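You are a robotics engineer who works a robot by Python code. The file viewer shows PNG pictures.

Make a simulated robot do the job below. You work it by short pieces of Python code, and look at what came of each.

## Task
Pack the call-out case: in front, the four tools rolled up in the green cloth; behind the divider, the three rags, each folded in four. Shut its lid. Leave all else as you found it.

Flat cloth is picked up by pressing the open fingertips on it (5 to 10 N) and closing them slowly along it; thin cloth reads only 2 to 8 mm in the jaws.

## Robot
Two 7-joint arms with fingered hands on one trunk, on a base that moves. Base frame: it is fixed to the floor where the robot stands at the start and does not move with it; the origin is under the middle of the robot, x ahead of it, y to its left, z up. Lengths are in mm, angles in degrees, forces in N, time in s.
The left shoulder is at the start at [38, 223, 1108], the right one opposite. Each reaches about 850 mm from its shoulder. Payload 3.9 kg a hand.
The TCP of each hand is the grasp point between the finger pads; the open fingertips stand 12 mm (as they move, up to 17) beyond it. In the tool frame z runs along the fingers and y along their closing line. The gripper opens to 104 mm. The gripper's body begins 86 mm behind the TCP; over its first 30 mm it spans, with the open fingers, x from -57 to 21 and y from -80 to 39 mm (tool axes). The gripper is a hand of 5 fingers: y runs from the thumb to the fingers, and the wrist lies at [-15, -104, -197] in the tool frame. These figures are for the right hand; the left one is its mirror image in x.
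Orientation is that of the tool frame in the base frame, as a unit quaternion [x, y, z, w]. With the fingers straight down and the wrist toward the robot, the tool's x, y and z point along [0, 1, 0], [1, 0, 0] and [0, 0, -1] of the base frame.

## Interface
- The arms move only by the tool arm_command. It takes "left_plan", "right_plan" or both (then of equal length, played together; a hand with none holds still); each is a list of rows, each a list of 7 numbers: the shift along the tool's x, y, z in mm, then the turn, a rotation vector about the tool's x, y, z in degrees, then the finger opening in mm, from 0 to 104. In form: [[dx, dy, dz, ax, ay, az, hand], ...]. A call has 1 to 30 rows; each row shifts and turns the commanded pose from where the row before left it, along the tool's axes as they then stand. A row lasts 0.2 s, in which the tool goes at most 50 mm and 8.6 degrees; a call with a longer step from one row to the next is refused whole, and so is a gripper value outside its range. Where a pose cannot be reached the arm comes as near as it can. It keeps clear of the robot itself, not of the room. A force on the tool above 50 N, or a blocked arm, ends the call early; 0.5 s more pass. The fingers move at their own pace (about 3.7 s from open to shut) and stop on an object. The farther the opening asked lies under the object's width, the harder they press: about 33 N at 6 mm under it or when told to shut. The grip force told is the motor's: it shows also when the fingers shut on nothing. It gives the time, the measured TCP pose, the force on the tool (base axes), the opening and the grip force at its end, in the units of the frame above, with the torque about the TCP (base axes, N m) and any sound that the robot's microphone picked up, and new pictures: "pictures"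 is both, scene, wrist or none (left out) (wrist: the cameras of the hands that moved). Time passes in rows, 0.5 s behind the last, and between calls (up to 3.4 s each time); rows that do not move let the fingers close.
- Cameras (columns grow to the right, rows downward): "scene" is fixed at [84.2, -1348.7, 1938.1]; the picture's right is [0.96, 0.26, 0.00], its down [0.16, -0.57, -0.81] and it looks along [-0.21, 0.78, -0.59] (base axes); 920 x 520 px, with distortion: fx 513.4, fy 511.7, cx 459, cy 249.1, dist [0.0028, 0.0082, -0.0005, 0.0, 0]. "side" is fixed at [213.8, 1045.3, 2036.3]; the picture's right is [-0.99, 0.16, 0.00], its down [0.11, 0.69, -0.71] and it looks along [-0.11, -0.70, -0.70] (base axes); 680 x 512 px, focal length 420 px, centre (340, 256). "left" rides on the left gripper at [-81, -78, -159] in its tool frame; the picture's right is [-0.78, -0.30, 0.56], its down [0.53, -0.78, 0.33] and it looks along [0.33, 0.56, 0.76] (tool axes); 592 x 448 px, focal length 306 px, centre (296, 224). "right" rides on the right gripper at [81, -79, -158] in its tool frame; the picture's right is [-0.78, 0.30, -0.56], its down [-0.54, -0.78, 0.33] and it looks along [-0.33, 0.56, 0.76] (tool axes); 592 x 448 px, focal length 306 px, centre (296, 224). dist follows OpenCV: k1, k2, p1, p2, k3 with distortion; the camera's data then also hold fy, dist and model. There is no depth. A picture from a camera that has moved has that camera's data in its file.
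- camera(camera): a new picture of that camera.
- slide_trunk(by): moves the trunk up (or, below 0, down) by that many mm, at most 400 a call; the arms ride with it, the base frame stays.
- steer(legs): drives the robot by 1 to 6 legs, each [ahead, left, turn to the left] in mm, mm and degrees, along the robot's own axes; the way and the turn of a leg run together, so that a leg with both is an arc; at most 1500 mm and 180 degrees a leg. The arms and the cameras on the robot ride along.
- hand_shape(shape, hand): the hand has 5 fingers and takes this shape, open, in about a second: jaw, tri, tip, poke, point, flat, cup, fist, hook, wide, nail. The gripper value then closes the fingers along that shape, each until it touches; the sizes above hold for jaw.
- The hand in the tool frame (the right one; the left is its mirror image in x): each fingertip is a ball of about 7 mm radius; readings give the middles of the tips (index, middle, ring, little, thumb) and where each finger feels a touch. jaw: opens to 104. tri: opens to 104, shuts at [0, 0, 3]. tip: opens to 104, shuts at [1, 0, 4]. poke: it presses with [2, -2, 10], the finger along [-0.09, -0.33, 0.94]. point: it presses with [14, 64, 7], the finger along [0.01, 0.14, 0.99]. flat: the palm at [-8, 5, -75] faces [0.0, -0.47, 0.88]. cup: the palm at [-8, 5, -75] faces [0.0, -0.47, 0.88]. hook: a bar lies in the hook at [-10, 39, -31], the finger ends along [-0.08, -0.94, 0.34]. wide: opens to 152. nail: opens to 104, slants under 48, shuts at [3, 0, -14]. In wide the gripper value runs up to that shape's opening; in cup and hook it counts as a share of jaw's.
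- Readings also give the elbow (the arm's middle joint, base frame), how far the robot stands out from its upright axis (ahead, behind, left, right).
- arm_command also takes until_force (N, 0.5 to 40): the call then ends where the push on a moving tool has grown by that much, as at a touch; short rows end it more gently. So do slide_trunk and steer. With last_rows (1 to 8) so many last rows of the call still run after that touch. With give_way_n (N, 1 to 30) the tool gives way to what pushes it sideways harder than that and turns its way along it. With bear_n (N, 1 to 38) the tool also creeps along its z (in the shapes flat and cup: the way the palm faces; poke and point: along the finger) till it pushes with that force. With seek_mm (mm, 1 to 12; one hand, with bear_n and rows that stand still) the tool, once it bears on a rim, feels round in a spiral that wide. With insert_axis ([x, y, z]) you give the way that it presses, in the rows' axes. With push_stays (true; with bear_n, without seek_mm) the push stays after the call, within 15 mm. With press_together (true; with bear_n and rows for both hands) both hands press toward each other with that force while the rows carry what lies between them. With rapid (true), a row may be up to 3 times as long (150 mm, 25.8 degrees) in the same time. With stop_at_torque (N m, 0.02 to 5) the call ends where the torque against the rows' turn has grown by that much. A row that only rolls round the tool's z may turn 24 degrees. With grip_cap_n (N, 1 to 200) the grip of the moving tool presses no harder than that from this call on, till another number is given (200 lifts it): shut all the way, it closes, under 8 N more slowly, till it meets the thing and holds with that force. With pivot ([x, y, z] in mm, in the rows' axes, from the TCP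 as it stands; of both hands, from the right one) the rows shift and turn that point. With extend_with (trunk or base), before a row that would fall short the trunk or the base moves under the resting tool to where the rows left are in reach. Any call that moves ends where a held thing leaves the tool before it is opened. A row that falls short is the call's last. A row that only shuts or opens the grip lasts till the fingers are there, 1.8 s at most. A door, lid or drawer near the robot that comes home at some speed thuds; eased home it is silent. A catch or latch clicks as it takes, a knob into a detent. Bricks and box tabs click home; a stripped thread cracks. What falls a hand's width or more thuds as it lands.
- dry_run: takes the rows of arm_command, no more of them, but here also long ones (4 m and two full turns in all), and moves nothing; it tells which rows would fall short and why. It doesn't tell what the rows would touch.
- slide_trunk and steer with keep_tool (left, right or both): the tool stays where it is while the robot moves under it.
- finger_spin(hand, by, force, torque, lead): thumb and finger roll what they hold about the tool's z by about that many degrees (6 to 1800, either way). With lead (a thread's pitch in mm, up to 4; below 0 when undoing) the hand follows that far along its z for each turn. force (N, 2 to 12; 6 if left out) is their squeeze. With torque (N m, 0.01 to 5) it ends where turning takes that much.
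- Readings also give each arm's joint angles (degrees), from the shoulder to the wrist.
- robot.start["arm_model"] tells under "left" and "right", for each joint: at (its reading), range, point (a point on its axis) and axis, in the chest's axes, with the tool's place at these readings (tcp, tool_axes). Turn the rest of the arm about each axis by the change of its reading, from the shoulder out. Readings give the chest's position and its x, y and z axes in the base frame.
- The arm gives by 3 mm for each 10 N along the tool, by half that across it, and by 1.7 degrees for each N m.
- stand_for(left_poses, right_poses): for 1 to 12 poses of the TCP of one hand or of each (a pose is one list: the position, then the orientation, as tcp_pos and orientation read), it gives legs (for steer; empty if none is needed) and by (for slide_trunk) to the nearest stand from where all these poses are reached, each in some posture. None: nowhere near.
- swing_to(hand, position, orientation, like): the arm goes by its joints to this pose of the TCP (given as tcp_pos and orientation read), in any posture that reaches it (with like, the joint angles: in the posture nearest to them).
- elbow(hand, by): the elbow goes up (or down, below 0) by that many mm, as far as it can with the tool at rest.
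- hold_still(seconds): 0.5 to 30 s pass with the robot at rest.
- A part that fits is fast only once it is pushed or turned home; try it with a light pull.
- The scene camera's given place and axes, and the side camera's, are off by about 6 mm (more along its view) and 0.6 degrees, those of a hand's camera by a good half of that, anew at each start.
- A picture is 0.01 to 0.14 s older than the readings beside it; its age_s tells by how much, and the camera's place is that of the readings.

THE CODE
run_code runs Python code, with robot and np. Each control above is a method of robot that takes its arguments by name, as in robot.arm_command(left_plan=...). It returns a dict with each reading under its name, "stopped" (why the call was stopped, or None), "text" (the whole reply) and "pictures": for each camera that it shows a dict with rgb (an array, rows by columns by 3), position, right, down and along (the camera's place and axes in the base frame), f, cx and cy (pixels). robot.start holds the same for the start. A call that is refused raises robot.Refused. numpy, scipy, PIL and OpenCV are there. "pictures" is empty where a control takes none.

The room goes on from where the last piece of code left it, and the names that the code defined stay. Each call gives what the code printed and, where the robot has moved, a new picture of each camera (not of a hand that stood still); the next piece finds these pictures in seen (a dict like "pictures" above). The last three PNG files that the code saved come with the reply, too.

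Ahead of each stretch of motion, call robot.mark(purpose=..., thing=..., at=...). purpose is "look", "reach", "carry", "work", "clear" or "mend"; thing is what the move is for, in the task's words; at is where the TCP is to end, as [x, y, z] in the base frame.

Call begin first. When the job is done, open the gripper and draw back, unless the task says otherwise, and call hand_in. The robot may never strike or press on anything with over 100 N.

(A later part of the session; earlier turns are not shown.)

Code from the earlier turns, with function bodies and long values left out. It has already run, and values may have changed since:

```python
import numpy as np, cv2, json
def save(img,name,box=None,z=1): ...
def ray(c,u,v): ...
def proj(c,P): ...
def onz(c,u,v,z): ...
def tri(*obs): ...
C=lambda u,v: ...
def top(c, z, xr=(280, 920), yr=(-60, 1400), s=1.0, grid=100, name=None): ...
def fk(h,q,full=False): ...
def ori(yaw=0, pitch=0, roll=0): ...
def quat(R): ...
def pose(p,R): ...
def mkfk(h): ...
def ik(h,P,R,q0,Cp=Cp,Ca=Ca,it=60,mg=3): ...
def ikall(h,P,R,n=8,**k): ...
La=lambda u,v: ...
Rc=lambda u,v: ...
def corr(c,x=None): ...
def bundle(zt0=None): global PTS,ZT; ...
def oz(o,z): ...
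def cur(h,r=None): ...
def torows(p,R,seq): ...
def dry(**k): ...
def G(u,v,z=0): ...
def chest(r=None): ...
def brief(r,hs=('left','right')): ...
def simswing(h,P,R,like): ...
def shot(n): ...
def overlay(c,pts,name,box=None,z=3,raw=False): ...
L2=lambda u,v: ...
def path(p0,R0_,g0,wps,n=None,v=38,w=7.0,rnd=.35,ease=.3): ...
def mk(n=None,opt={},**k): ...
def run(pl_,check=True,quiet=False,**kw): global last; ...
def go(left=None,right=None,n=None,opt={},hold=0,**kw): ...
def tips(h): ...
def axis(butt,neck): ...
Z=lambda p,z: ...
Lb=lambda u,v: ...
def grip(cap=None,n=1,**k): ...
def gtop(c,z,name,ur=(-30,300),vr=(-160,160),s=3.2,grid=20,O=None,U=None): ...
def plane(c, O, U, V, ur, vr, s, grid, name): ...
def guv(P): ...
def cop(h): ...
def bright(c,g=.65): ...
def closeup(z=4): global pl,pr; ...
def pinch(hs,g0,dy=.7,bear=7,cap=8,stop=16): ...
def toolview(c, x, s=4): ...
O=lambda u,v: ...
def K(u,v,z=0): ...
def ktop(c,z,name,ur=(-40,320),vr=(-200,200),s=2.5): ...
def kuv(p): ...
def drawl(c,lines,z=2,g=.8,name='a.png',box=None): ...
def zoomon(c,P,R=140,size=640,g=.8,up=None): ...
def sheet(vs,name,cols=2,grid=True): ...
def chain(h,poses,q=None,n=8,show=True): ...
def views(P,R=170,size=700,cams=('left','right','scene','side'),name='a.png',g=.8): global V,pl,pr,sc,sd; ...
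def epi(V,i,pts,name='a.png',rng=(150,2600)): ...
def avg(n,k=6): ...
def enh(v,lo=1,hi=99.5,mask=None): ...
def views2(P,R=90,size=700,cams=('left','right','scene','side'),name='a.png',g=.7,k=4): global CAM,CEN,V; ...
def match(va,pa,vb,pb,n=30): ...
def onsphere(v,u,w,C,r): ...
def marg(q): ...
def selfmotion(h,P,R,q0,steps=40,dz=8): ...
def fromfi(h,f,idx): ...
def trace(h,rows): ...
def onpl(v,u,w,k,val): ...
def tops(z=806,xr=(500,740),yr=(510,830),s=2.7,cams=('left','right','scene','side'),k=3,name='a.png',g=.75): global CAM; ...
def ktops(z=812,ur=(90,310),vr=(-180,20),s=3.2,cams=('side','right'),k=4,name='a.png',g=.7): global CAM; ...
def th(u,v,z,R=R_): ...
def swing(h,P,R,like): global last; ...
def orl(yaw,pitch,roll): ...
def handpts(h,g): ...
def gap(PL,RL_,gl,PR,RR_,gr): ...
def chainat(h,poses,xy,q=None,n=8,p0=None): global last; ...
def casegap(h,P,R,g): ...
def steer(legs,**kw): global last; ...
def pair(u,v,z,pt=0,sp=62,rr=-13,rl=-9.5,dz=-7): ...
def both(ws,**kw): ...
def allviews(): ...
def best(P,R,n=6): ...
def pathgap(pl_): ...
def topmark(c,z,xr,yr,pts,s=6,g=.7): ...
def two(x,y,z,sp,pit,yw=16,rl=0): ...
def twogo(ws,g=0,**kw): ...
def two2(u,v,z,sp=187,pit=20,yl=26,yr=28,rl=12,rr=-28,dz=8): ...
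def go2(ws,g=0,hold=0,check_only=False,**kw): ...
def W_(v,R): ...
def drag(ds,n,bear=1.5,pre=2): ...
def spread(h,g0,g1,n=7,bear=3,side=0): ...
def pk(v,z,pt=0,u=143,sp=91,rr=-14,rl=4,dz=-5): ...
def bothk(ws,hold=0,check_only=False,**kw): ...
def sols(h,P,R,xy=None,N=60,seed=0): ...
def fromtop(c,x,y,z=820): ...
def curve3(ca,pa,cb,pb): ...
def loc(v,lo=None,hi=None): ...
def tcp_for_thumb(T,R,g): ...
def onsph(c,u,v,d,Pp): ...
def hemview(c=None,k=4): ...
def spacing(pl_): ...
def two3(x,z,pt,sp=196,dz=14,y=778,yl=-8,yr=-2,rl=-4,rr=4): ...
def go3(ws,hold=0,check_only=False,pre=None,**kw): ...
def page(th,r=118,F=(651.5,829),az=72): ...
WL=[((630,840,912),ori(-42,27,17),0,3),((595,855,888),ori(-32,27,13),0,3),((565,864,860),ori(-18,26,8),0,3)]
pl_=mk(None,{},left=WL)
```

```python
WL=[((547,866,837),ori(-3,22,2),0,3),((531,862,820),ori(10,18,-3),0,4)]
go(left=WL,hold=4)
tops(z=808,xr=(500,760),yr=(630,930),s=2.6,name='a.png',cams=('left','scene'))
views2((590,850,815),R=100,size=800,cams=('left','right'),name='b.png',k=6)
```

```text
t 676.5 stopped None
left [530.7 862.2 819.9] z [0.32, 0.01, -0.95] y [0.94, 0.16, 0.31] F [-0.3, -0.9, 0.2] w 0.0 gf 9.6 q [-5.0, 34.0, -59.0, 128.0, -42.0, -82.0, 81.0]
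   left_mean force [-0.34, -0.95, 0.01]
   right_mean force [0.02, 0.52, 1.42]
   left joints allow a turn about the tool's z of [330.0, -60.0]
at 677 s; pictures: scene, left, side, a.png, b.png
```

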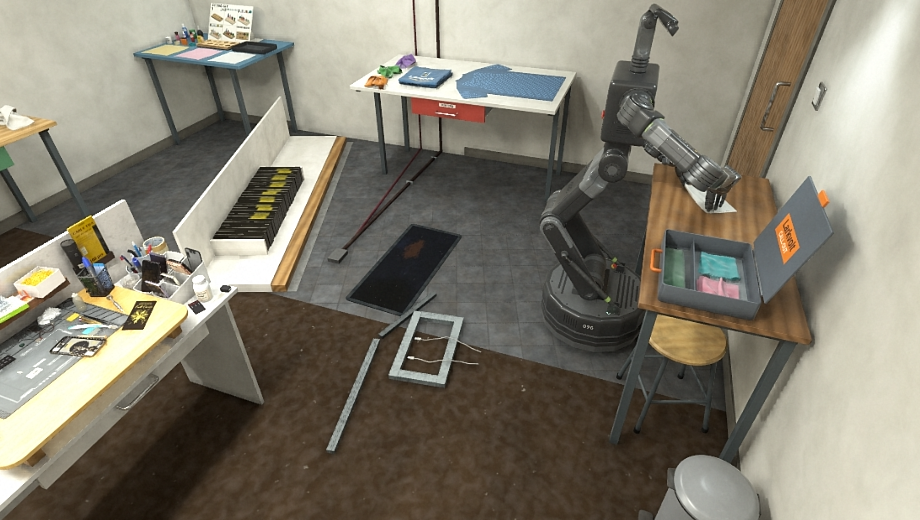

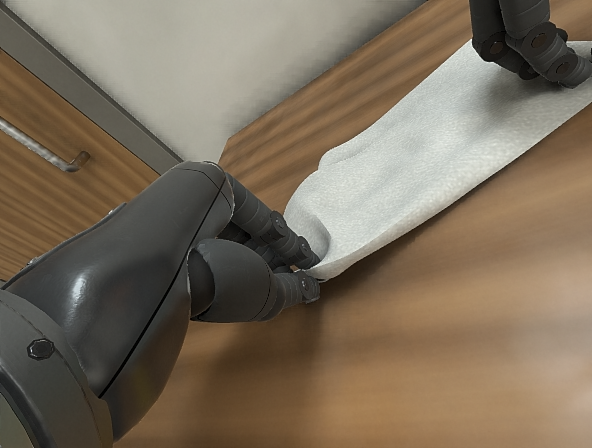

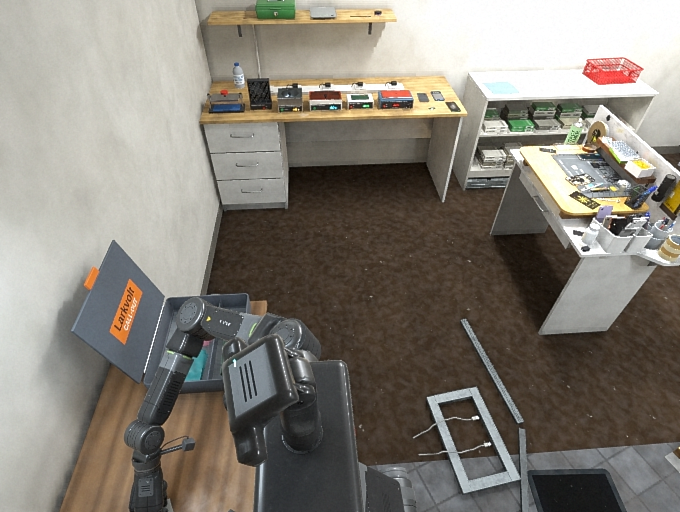

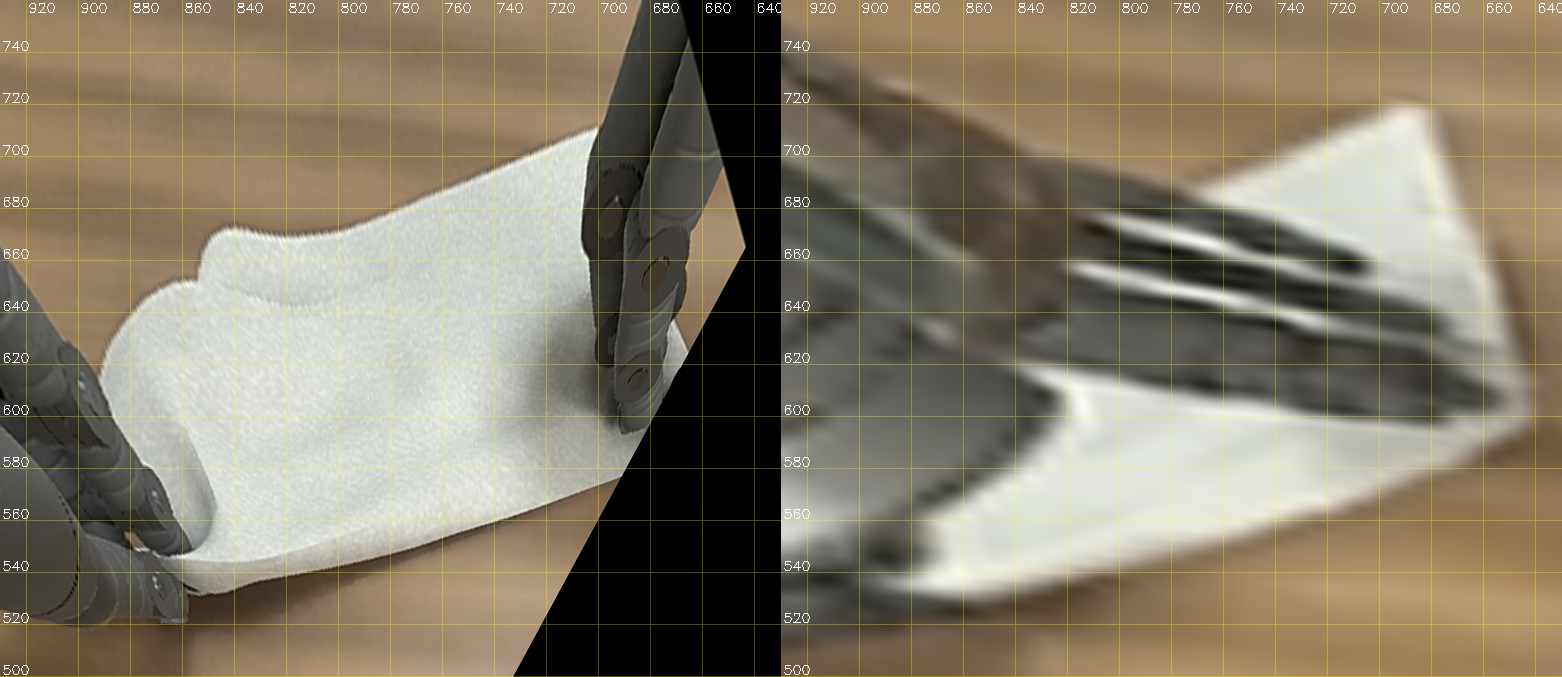

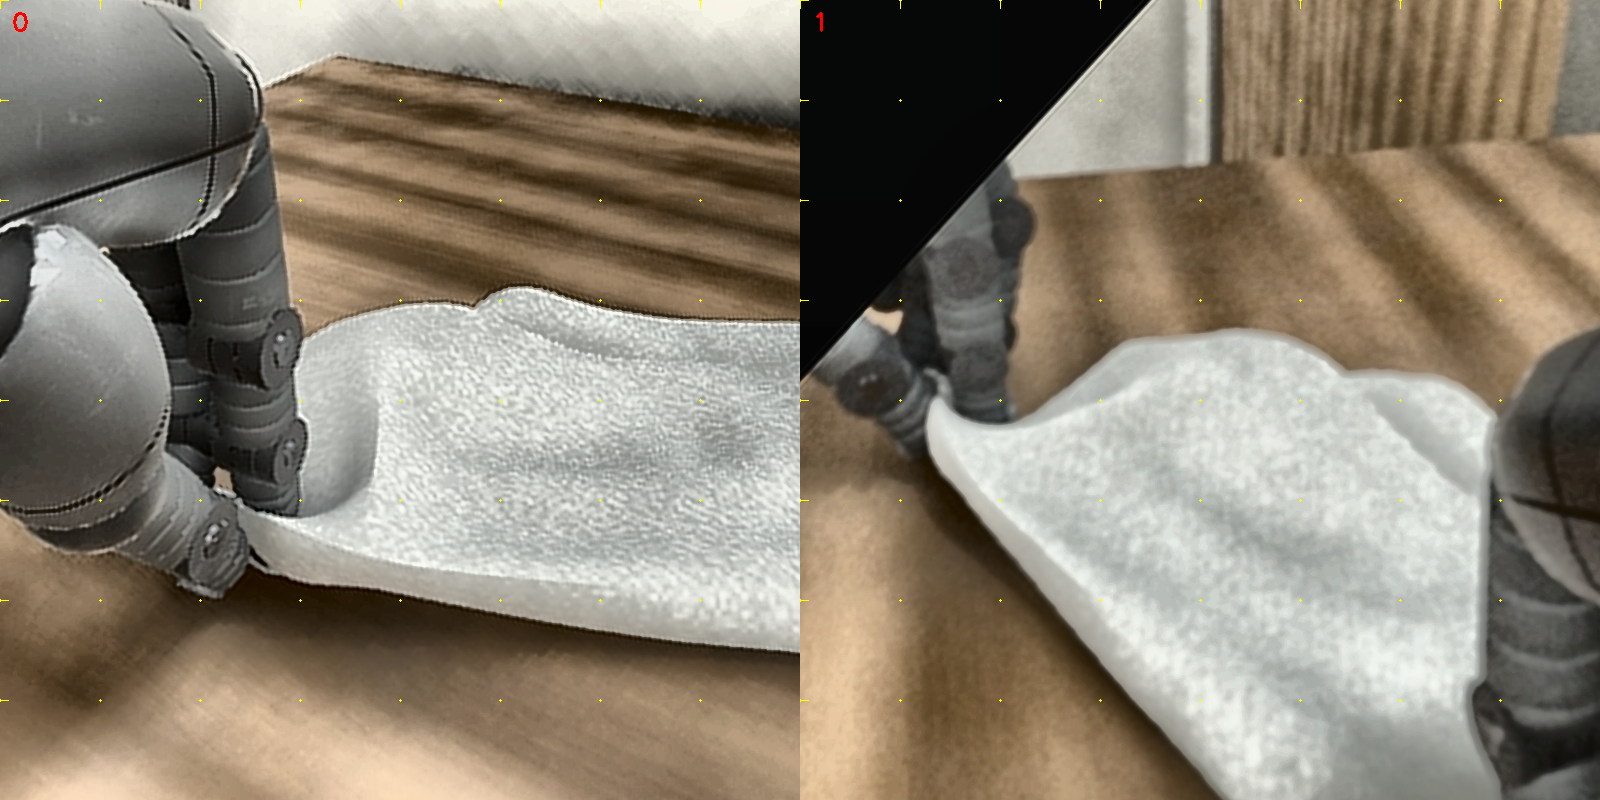

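```python
robot.mark(purpose='clear',thing='white rag',at=[531,868,865])
go(left=[((531,862,820),ori(10,18,-3),20,3),((530,866,862),ori(6,14,-3),22,4)],right=[((608,674,814),ori(88,0,-2),10,3),((606,678,850),ori(90,0,-2),16,4)],quiet=True)
WL=[((580,880,900),ori(-20,6,0),34,5),((640,888,912),ori(-50,0,0),46,5),((690,880,912),ori(-73,1.5,-2),56,5)]
WR=[((590,715,868),ori(98,1,-2),36,7),((574,760,866),ori(106,1.8,-2),56,8)]
pl_=mk(None,{},left=WL,right=WR);print(pathgap(pl_));chain('left',[w[:2] for w in WL]);chain('right',[w[:2] for w in WR])
robot.mark(purpose='reach',thing='white rag, its centre line',at=[574,760,866])
go(left=WL,right=WR,hold=1)
tops(z=808,xr=(500,760),yr=(630,930),s=2.6,name='a.png',cams=('left','right','scene'))
views2((600,830,815),R=120,size=800,cams=('left','right'),name='b.png',k=6)
```

```text
(12, 17, (np.float64(65.9), [-8.0, 42.0, -32.0], [-45.0, 33.0, -66.0]))
left [580. 880. 900.] q [16.0, 51.0, -48.0, 138.0, 13.0, -73.0, 51.0] err 0.0 elbow [ 349. 1212. 1040.] wrist [ 468.  937. 1085.]
left [640. 888. 912.] q [36.0, 55.0, -52.0, 120.0, 56.0, -59.0, 9.0] err 0.0 elbow [ 407. 1222. 1091.] wrist [ 584.  978. 1109.]
left [690. 880. 912.] q [46.0, 48.0, -53.0, 99.0, 84.0, -62.0, -32.0] err 0.0 elbow [ 451. 1191. 1091.] wrist [ 679.  991. 1106.]
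right [590. 715. 868.] q [71.0, 33.0, -99.0, 101.0, 94.0, -43.0, -44.0] err 0.1 elbow [ 488.  347. 1149.] wrist [ 613.  609. 1064.]
right [574. 760. 866.] q [70.0, 25.0, -99.0, 98.0, 97.0, -45.0, -48.0] err 0.1 elbow [ 506.  383. 1139.] wrist [ 612.  656. 1060.]
t 683.3 stopped None
left [689.9 880.1 911.1] z [-0.03, -0.03, -1.0] y [0.29, -0.96, 0.02] F [-0.2, -0.6, 0.0] w 54.8 gf 0.0 q [45.0, 48.0, -53.0, 100.0, 82.0, -63.0, -31.0]
right [574.2 760.9 864.8] z [0.02, 0.03, -1.0] y [-0.28, 0.96, 0.03] F [0.2, 0.4, 0.0] w 54.8 gf 0.1 q [71.0, 26.0, -99.0, 98.0, 96.0, -45.0, -48.0]
   left joints allow a turn about the tool's z of [150.0, -110.0]
   right joints allow a turn about the tool's z of [130.0, -150.0]
at 683 s; pictures: scene, right, left, side, a.png, b.png
```

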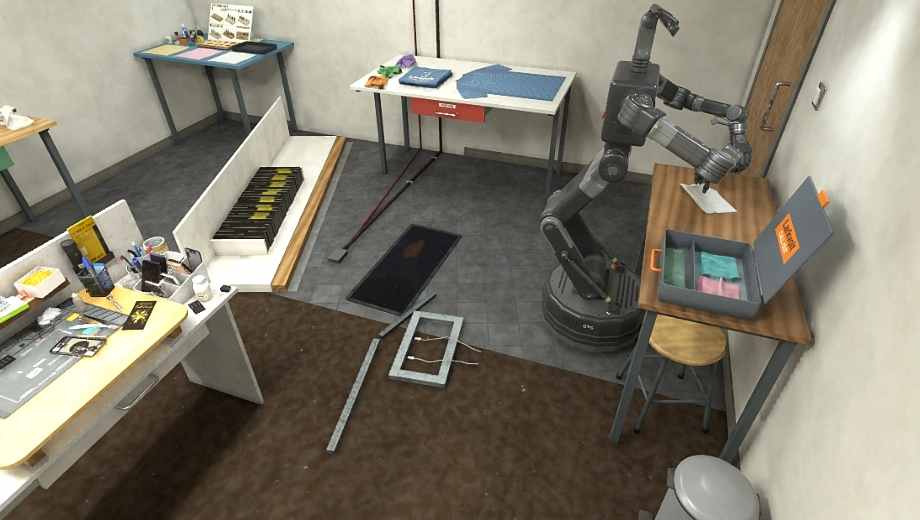

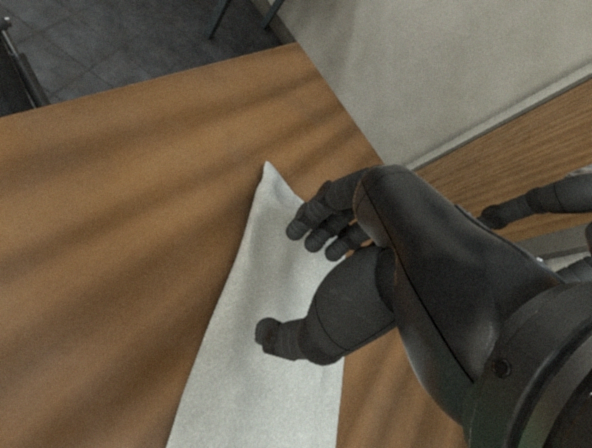

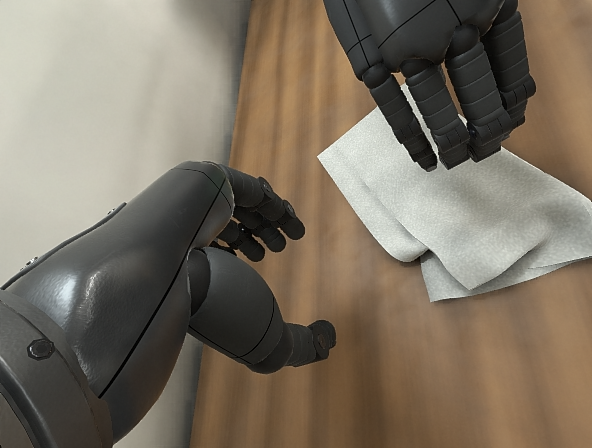

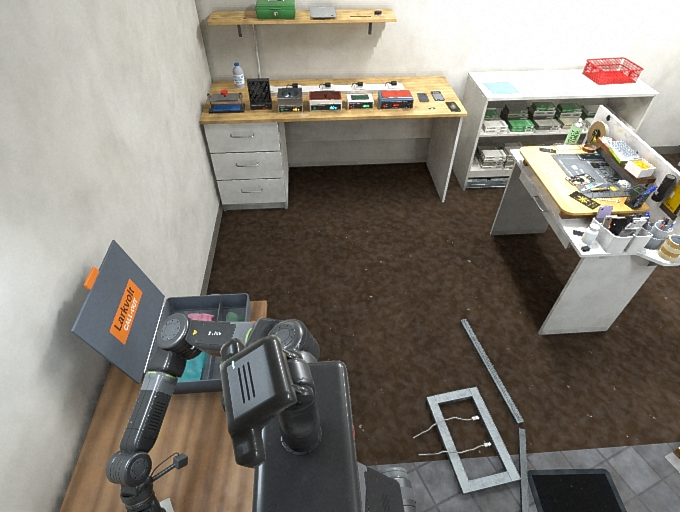

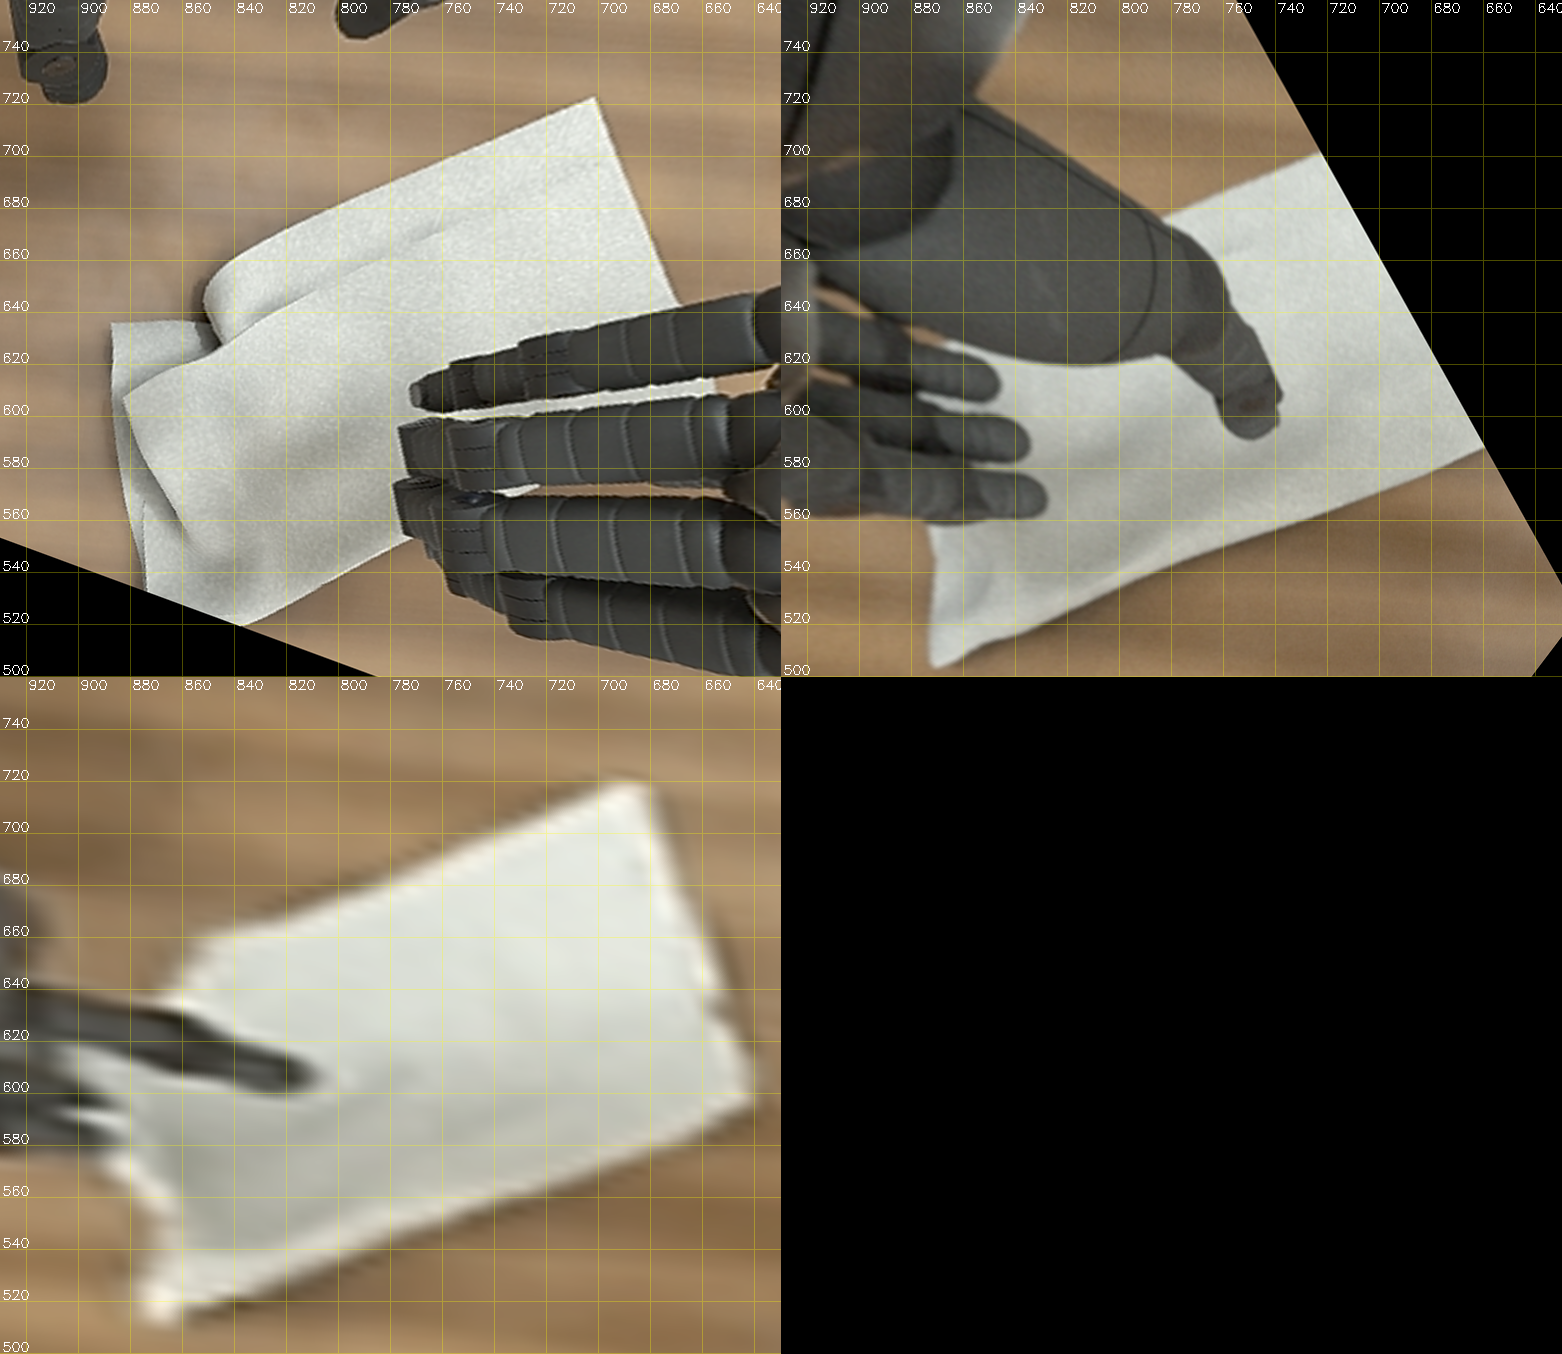

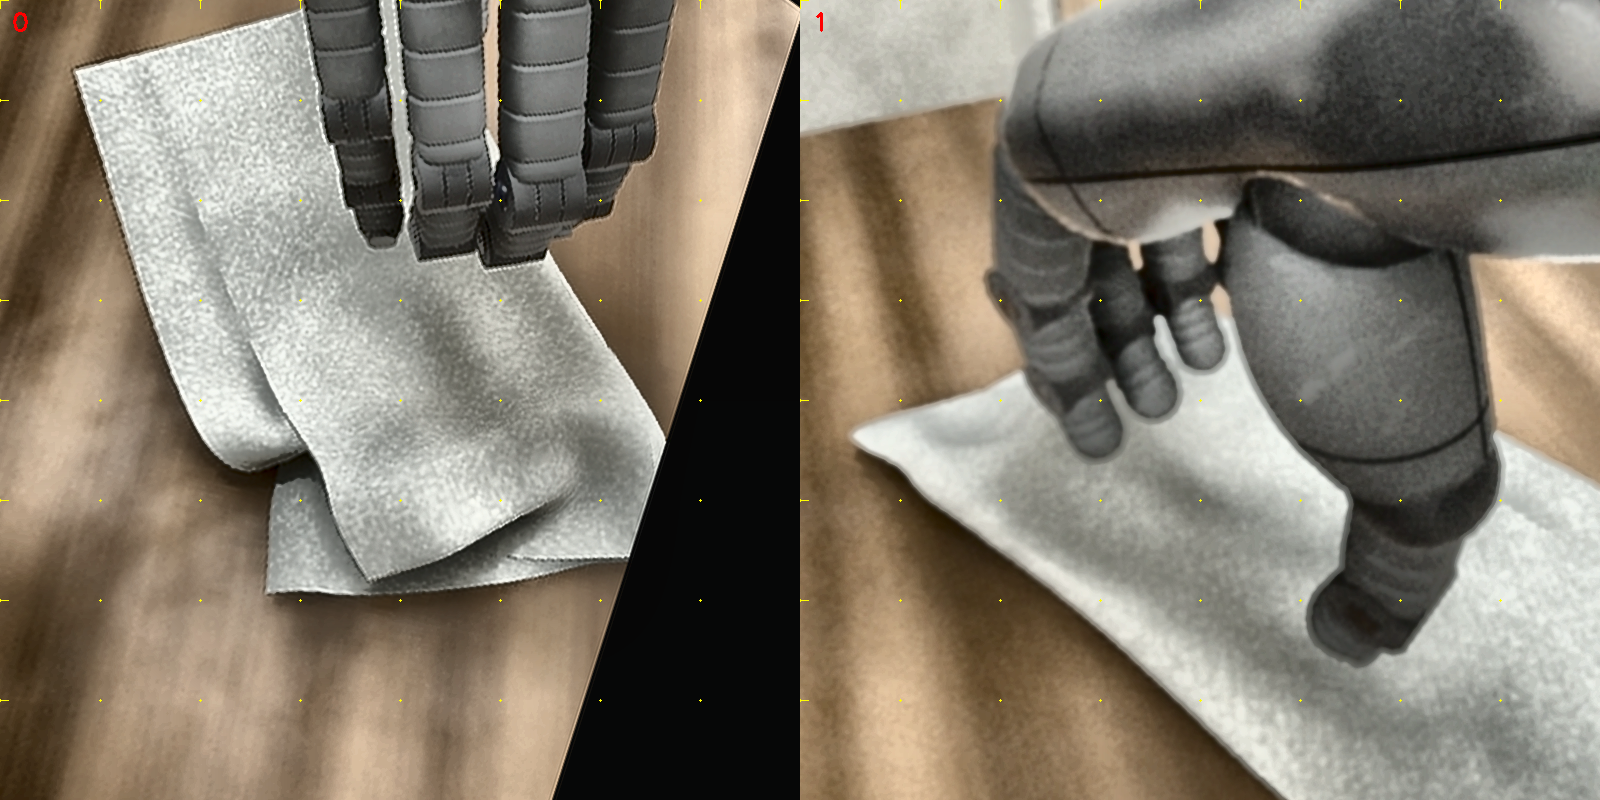

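```python
e1=np.array([np.cos(np.radians(22)),np.sin(np.radians(22)),0]);e2=np.array([-e1[1],e1[0],0]);M0=np.array([551,760,0.])
def cl(a,b=0,z=0):return M0+a*e1+b*e2+[0,0,z]
for s in (70,76,82):
  for rr,rl in ((-2,-2),(-5,-4),(-7,-6)):
    print(s,rr,rl,[gap(cl(14+s,b,815),ori(-68,2,rl),g,cl(14,-b,815),ori(112,2,rr),g)[0] for g,b in ((56,0),(20,-6),(0,-4),(0,0))])
chain('right',[(cl(14,0,820),ori(112,2,-5))]);chain('left',[(cl(100,20,880),ori(-68,2,-4)),(cl(90,0,820),ori(-68,2,-4))])
```

```text
70 -2 -2 [np.float64(-3.7), np.float64(-2.0), np.float64(-2.4), np.float64(-3.7)]
70 -5 -4 [np.float64(3.5), np.float64(4.5), np.float64(3.6), np.float64(4.0)]
70 -7 -6 [np.float64(7.6), np.float64(8.5), np.float64(7.7), np.float64(8.0)]
76 -2 -2 [np.float64(2.3), np.float64(3.9), np.float64(3.4), np.float64(2.3)]
76 -5 -4 [np.float64(9.4), np.float64(10.3), np.float64(9.6), np.float64(9.8)]
76 -7 -6 [np.float64(13.6), np.float64(14.3), np.float64(13.7), np.float64(13.9)]
82 -2 -2 [np.float64(8.3), np.float64(9.7), np.float64(9.2), np.float64(8.3)]
82 -5 -4 [np.float64(15.4), np.float64(16.1), np.float64(15.5), np.float64(15.7)]
82 -7 -6 [np.float64(19.6), np.float64(20.2), np.float64(19.7), np.float64(19.9)]
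right [564. 765. 820.] q [65.0, 24.0, -100.0, 95.0, 95.0, -43.0, -58.0] err 0.1 elbow [ 501.  393. 1111.] wrist [ 604.  661. 1014.]
left [636. 816. 880.] q [39.0, 44.0, -57.0, 109.0, 67.0, -57.0, -13.0] err 0.2 elbow [ 443. 1174. 1058.] wrist [ 621.  930. 1072.]
left [634. 794. 820.] q [35.0, 38.0, -60.0, 102.0, 62.0, -52.0, -15.0] err 0.1 elbow [ 439. 1150. 1031.] wrist [ 619.  908. 1012.]
at 683 s; pictures: none, as the robot has not moved
```

```python
WL=[(cl(112,35,890),ori(-69,2,-4),56,4),(cl(95,3,848),ori(-68,2,-4),56,5),(cl(92,0,821),ori(-68,2,-4),56,4)]
WR=[(cl(15,0,848),ori(111,2,-5),56,4),(cl(14,0,828),ori(112,2,-5),56,5),(cl(14,0,820),ori(112,2,-5),56,4)]
pl_=mk(None,{},left=WL,right=WR);print(pathgap(pl_))
robot.mark(purpose='reach',thing='white rag, both ends of its centre line',at=cl(14,0,820).round().tolist())
go(left=WL,right=WR,hold=1)
print(tips('right').round(1),tips('left').round(1))
views2(cl(60,0,810),R=140,size=800,cams=('left','right'),name='b.png',k=4)
```

```text
(13, 14, (np.float64(11.5), [-3.0, -35.0, -65.0], [-45.0, 38.0, -54.0]))
t 686.7 stopped None
left [636.7 793.6 821.6] z [-0.05, -0.06, -1.0] y [0.37, -0.93, 0.04] F [-0.1, -0.7, 0.1] w 54.8 gf 0.1 q [36.0, 38.0, -60.0, 102.0, 62.0, -52.0, -15.0]
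right [564.2 765.7 820.6] z [0.06, 0.07, -1.0] y [-0.37, 0.93, 0.04] F [0.1, 0.6, 1.2] w 55.2 gf 0.0 q [66.0, 24.0, -100.0, 94.0, 96.0, -42.0, -58.0]
   left joints allow a turn about the tool's z of [170.0, -110.0]
   right joints allow a turn about the tool's z of [160.0, -90.0]
[[545.1 796.2 818.2]
 [561.7 802.7 818.4]
 [577.1 807.9 823.3]
 [589.  816.  837.8]
 [577.4 733.1 816. ]] [[644.1 759.7 819.2]
 [660.2 765.3 818.6]
 [675.5 771.9 821. ]
 [690.5 776.  832.5]
 [623.  827.  818.8]]
at 687 s; pictures: scene, right, left, side, b.png
```

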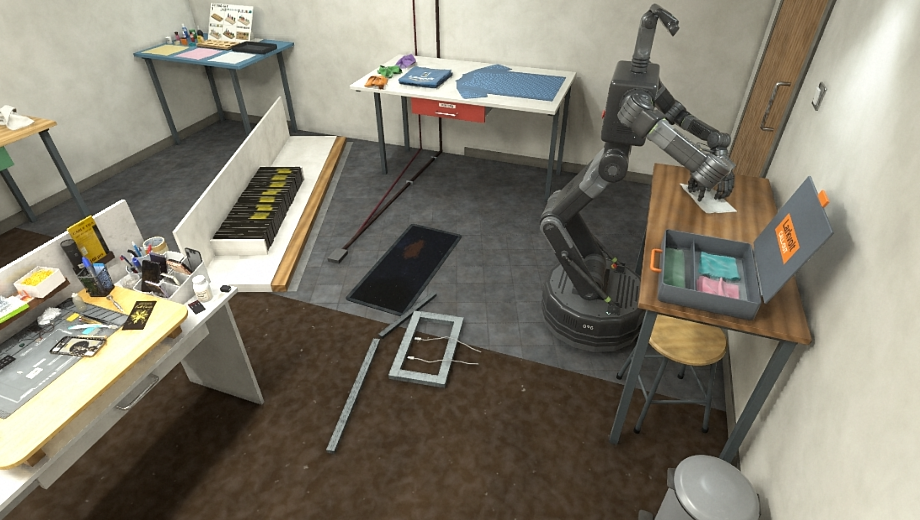

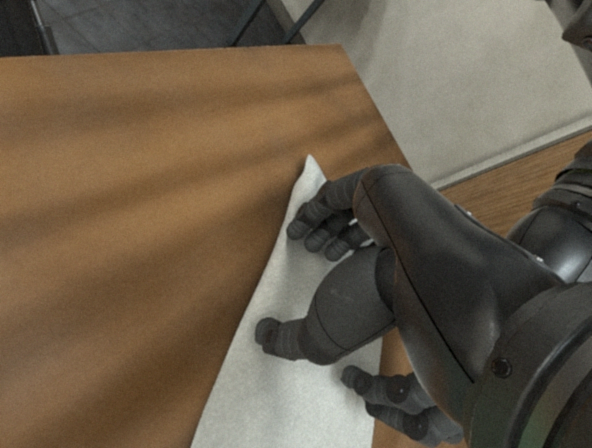

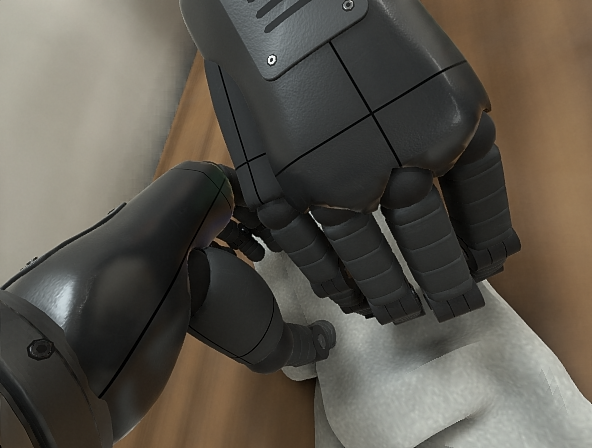

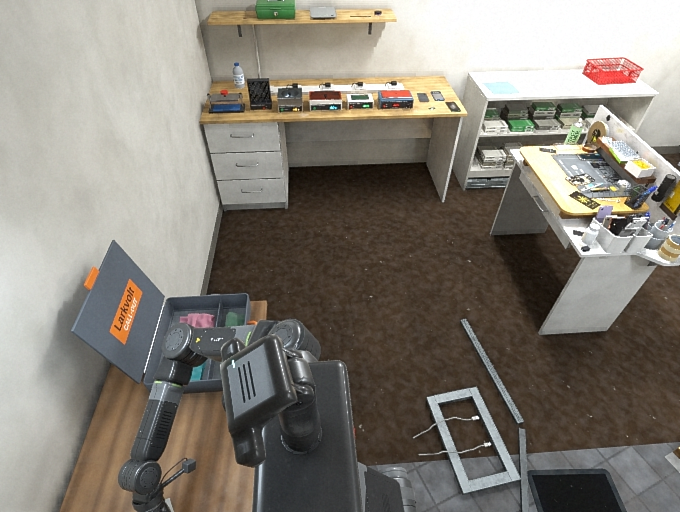

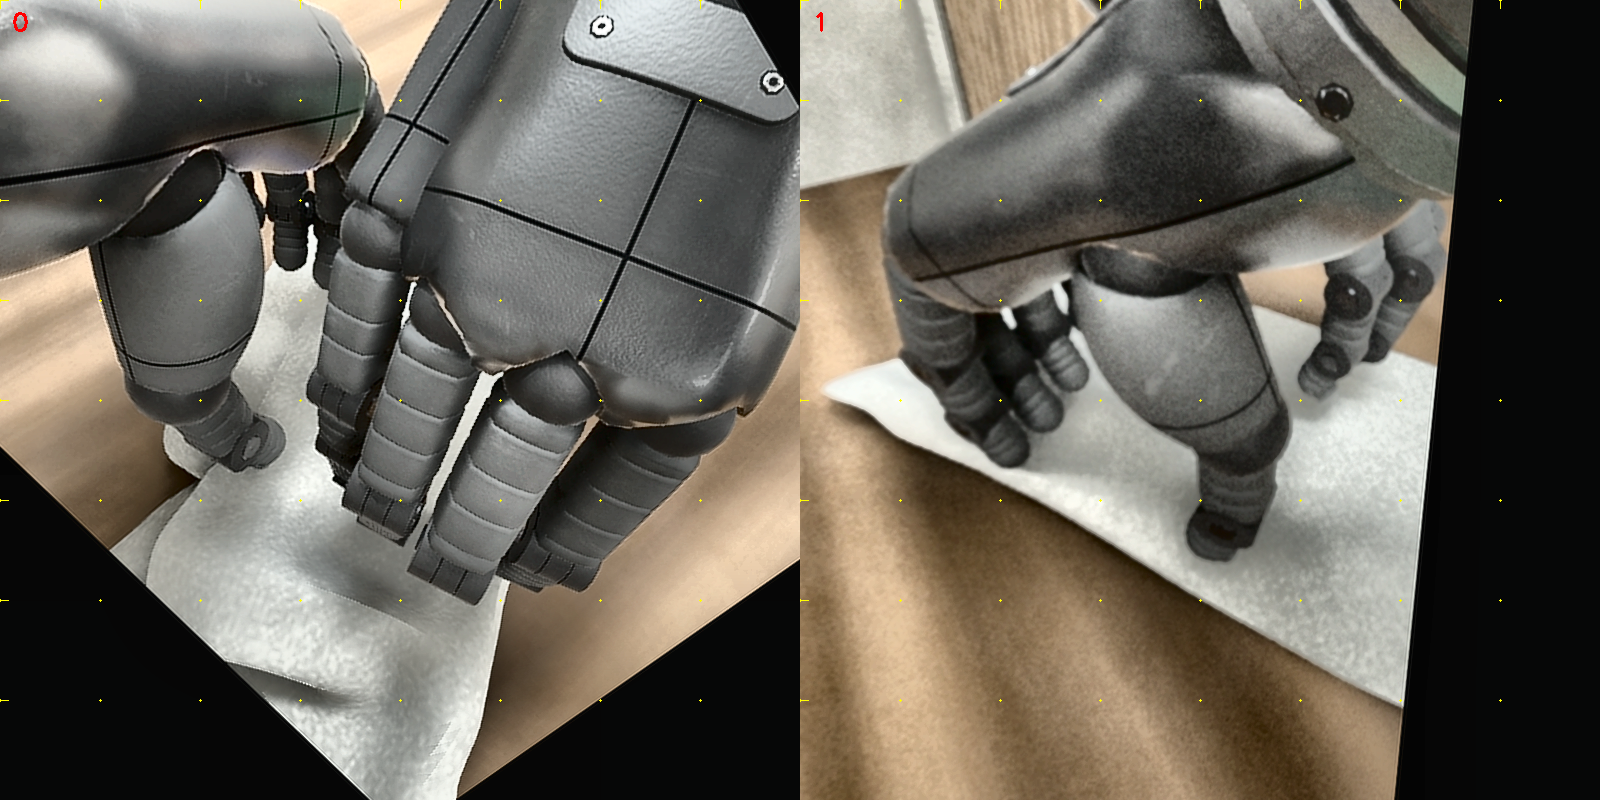

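```python
robot.mark(purpose='work',thing='white rag, pinch up its centre line',at=cl(14,0,813).round().tolist())
rr_=[[0,0,0,0,0,0,56]]*5+[[0,.1,0,0,0,0,g] for g in range(52,19,-4)]
rl_=[[0,0,0,-1,0,0,56]]+[[0,0,0,0,0,0,56]]*4+[[0,.1,0,0,0,0,g] for g in range(52,19,-4)]
run({'right':rr_,'left':rl_},check=False,bear_n=5.5,grip_cap_n=10)
print(tips('right').round(1),tips('left').round(1))
views2(cl(60,0,810),R=150,size=800,cams=('left','right','scene'),name='b.png',k=4)
```

```text
t 692.9 stopped None
right [564.  768.1 812.8] z [0.07, 0.07, -1.0] y [-0.37, 0.93, 0.04] F [-0.9, 1.0, 7.6] w 20.0 gf 0.0 q [64.0, 23.0, -100.0, 93.0, 96.0, -42.0, -59.0]
left [636.3 791.4 811.7] z [-0.04, -0.08, -1.0] y [0.37, -0.93, 0.06] F [0.6, -1.9, 6.4] w 17.6 gf 2.0 q [35.0, 38.0, -60.0, 100.0, 63.0, -49.0, -17.0]
   left joints allow a turn about the tool's z of [170.0, -100.0]
   right joints allow a turn about the tool's z of [160.0, -100.0]
[[552.9 781.3 809.8]
 [567.7 788.6 810.6]
 [583.5 793.1 816. ]
 [596.  800.9 829.2]
 [568.8 755.9 810. ]] [[635.8 775.8 810. ]
 [652.6 780.7 809.4]
 [667.8 790.2 810.3]
 [681.9 795.4 821.8]
 [632.1 798.7 810.3]]
at 693 s; pictures: scene, right, left, side, b.png
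```

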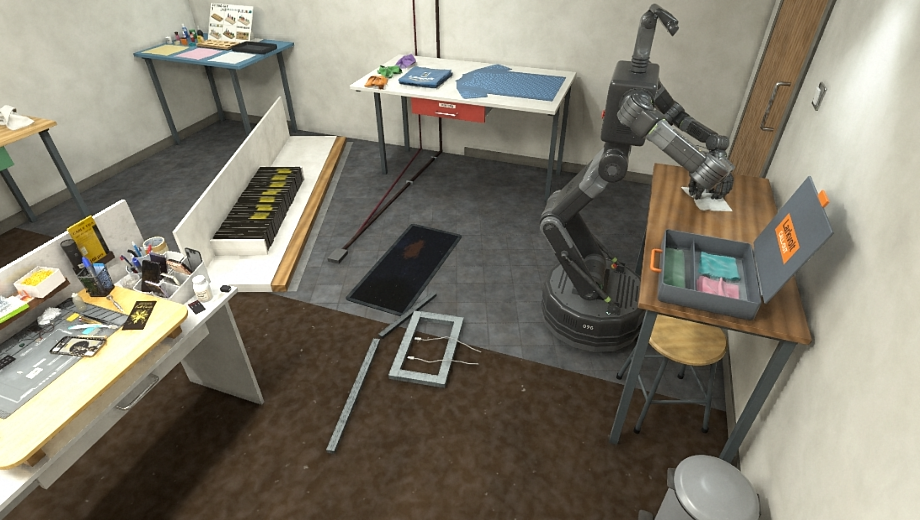

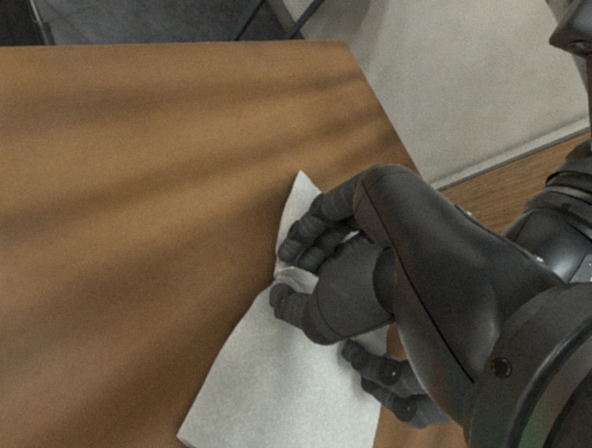

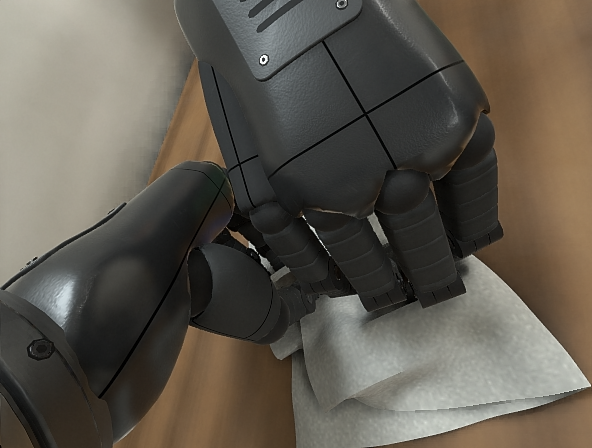

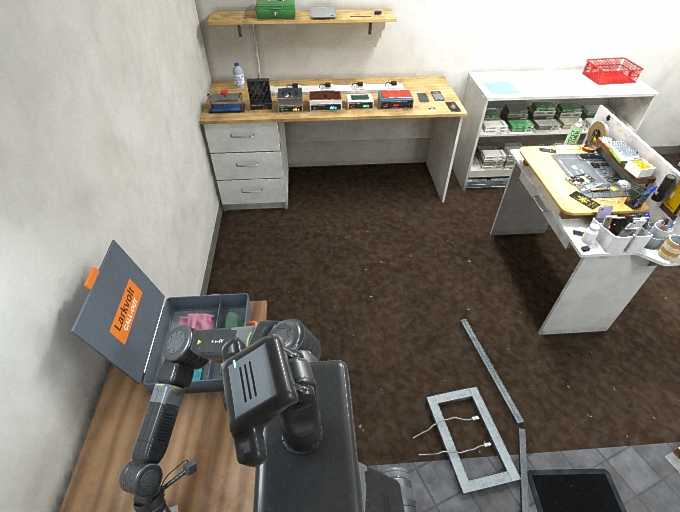

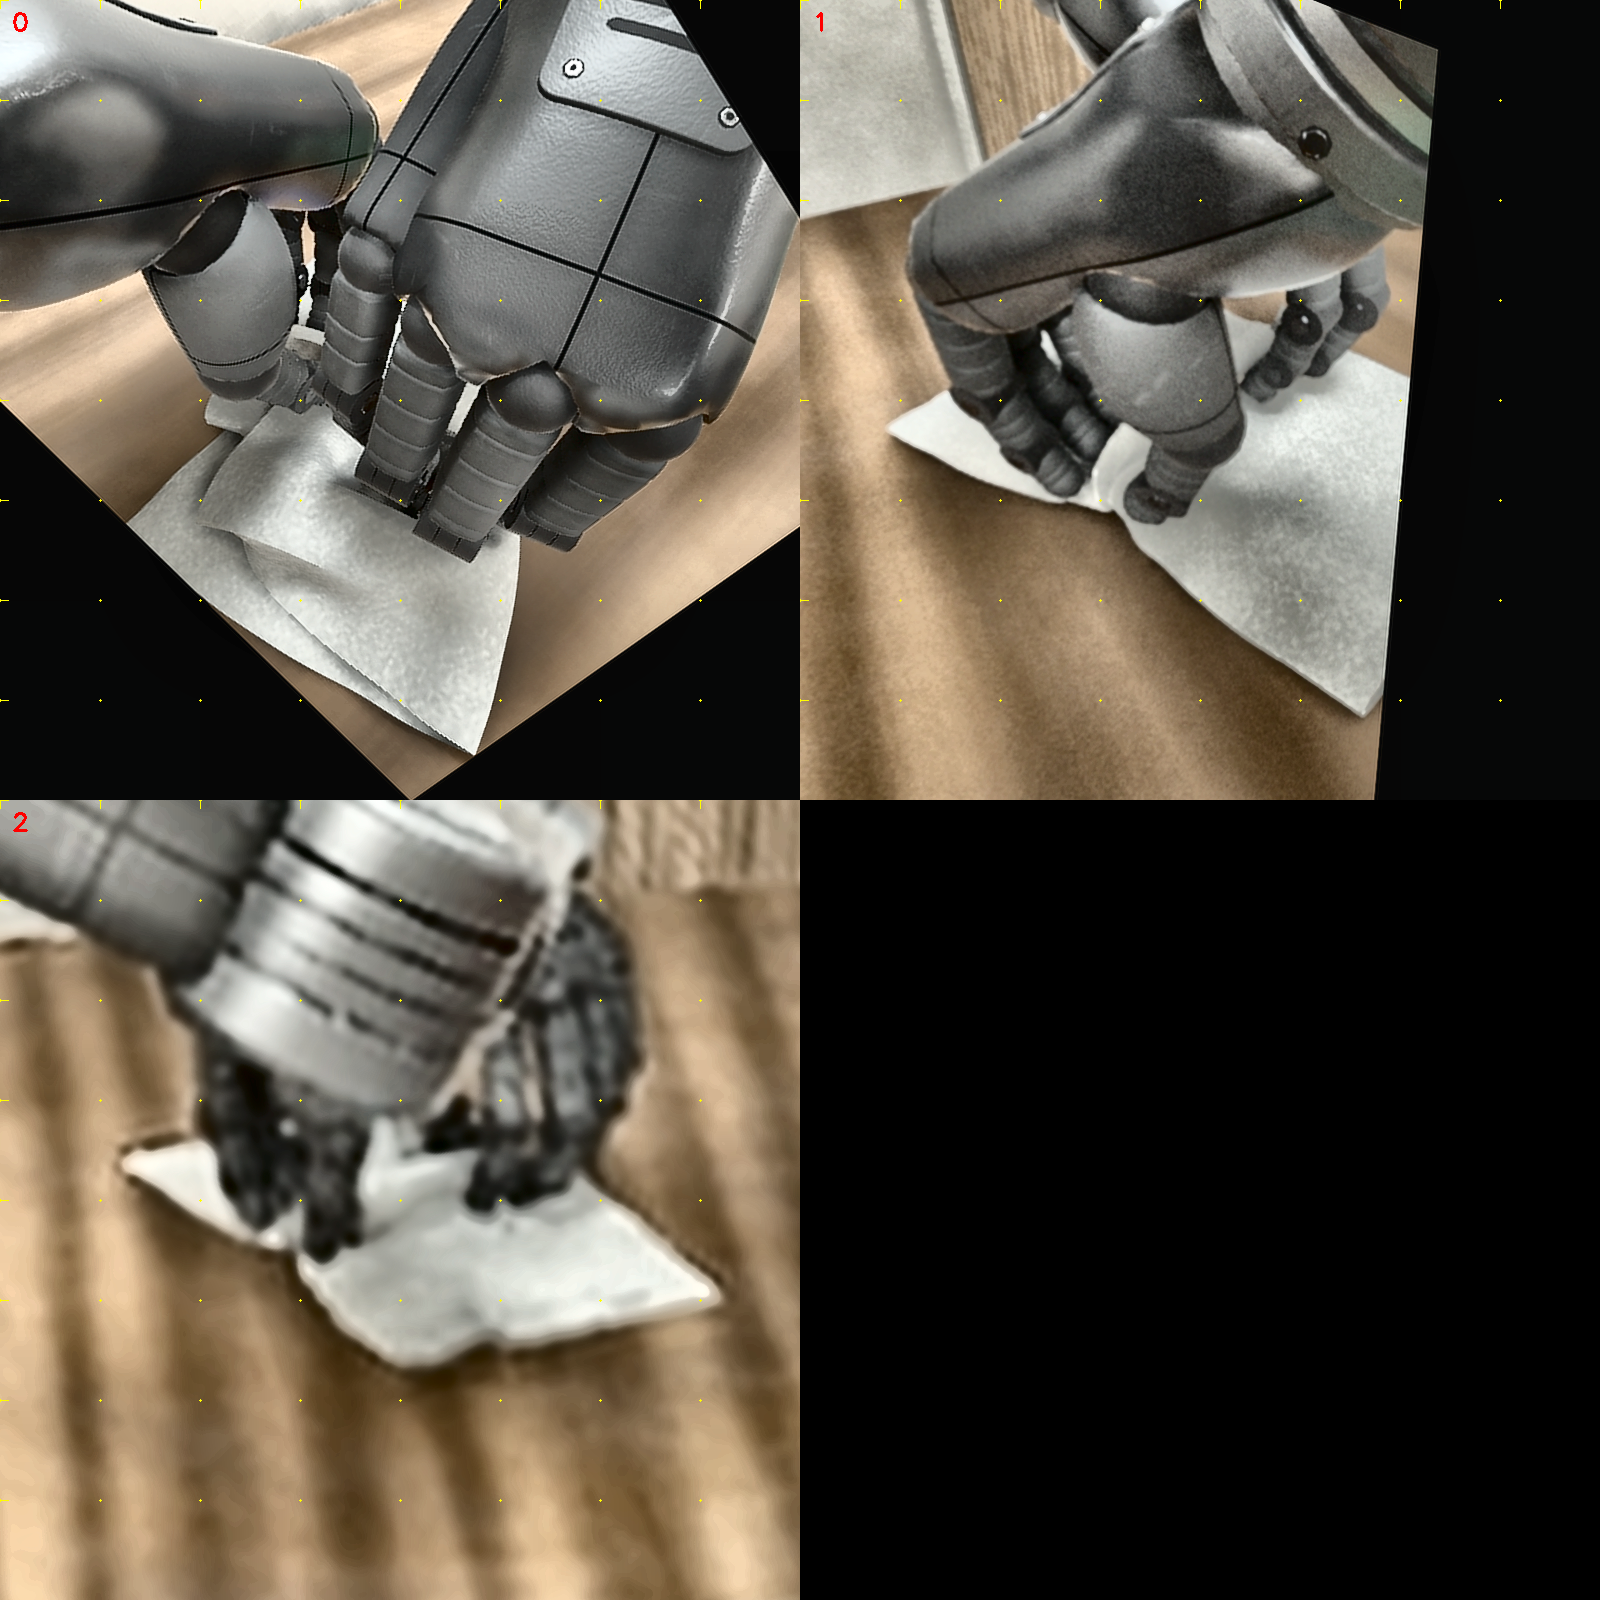

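```python
rows=[[0,0,-2,0,0,0,12],[0,0,-1,0,0,0,0],[0,0,0,0,0,0,0],[0,0,0,0,0,0,0]]
run({'right':rows,'left':rows},check=False,grip_cap_n=10)
def hp(c,az,sp=77,rr=-8,rl=-4,pt=0):
    e=np.array([np.cos(np.radians(az)),np.sin(np.radians(az)),0]);c=np.array(c,float)
    return (c+e*sp/2,ori(az-90,pt,rl),0),(c-e*sp/2,ori(az+90,-pt,rr),0)
A=[hp((600,780,850),20,rr=-6),hp((612,775,910),16,rr=-7),hp((640,760,975),8,rr=-9)]
WL=[a[0]+(n,) for a,n in zip(A,(4,4,5))];WR=[a[1]+(n,) for a,n in zip(A,(4,4,5))]
pl_=mk(None,{},left=WL,right=WR);print(pathgap(pl_),spacing(pl_));chain('left',[w[:2] for w in WL]);chain('right',[w[:2] for w in WR])
```

```text
t 694.2 stopped None
right [564.1 766.8 813.1] z [0.07, 0.07, -1.0] y [-0.37, 0.93, 0.04] F [0.2, 0.8, 1.3] w 11.2 gf 10.0 q [65.0, 23.0, -100.0, 94.0, 95.0, -42.0, -59.0]
left [636.  791.9 812.2] z [-0.04, -0.08, -1.0] y [0.37, -0.93, 0.05] F [-0.9, -1.3, 2.0] w 14.0 gf 10.5 q [35.0, 38.0, -60.0, 100.0, 63.0, -49.0, -17.0]
   left joints allow a turn about the tool's z of [170.0, -100.0]
   right joints allow a turn about the tool's z of [160.0, -100.0]
   left_mean force [-0.92, -1.18, 1.8]
   right_mean force [0.35, 0.65, 0.89]
(0, 14, (np.float64(9.8), [-3.0, -28.0, -65.0], [-45.0, 27.0, -54.0])) [76, 76, 77, 77, 77, 77, 77, 77, 77, 77, 77, 77, 77, 77]
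left [636. 793. 850.] q [40.0, 39.0, -60.0, 104.0, 65.0, -57.0, -14.0] err 0.1 elbow [ 453. 1149. 1045.] wrist [ 627.  901. 1046.]
left [649. 786. 910.] q [47.0, 38.0, -58.0, 105.0, 72.0, -64.0, -16.0] err 0.1 elbow [ 479. 1143. 1067.] wrist [ 648.  894. 1106.]
left [678. 765. 975.] q [57.0, 32.0, -57.0, 97.0, 81.0, -73.0, -23.0] err 0.2 elbow [ 520. 1111. 1096.] wrist [ 692.  873. 1171.]
right [564. 767. 850.] q [70.0, 24.0, -101.0, 100.0, 90.0, -43.0, -48.0] err 0.1 elbow [ 508.  389. 1133.] wrist [ 594.  667. 1048.]
right [575. 764. 910.] q [76.0, 27.0, -98.0, 106.0, 90.0, -45.0, -39.0] err 0.1 elbow [ 512.  376. 1167.] wrist [ 595.  662. 1108.]
right [602. 755. 975.] q [83.0, 30.0, -95.0, 110.0, 89.0, -47.0, -28.0] err 0.1 elbow [ 512.  361. 1205.] wrist [ 601.  649. 1172.]
at 694 s; pictures: scene, right, left, side
```

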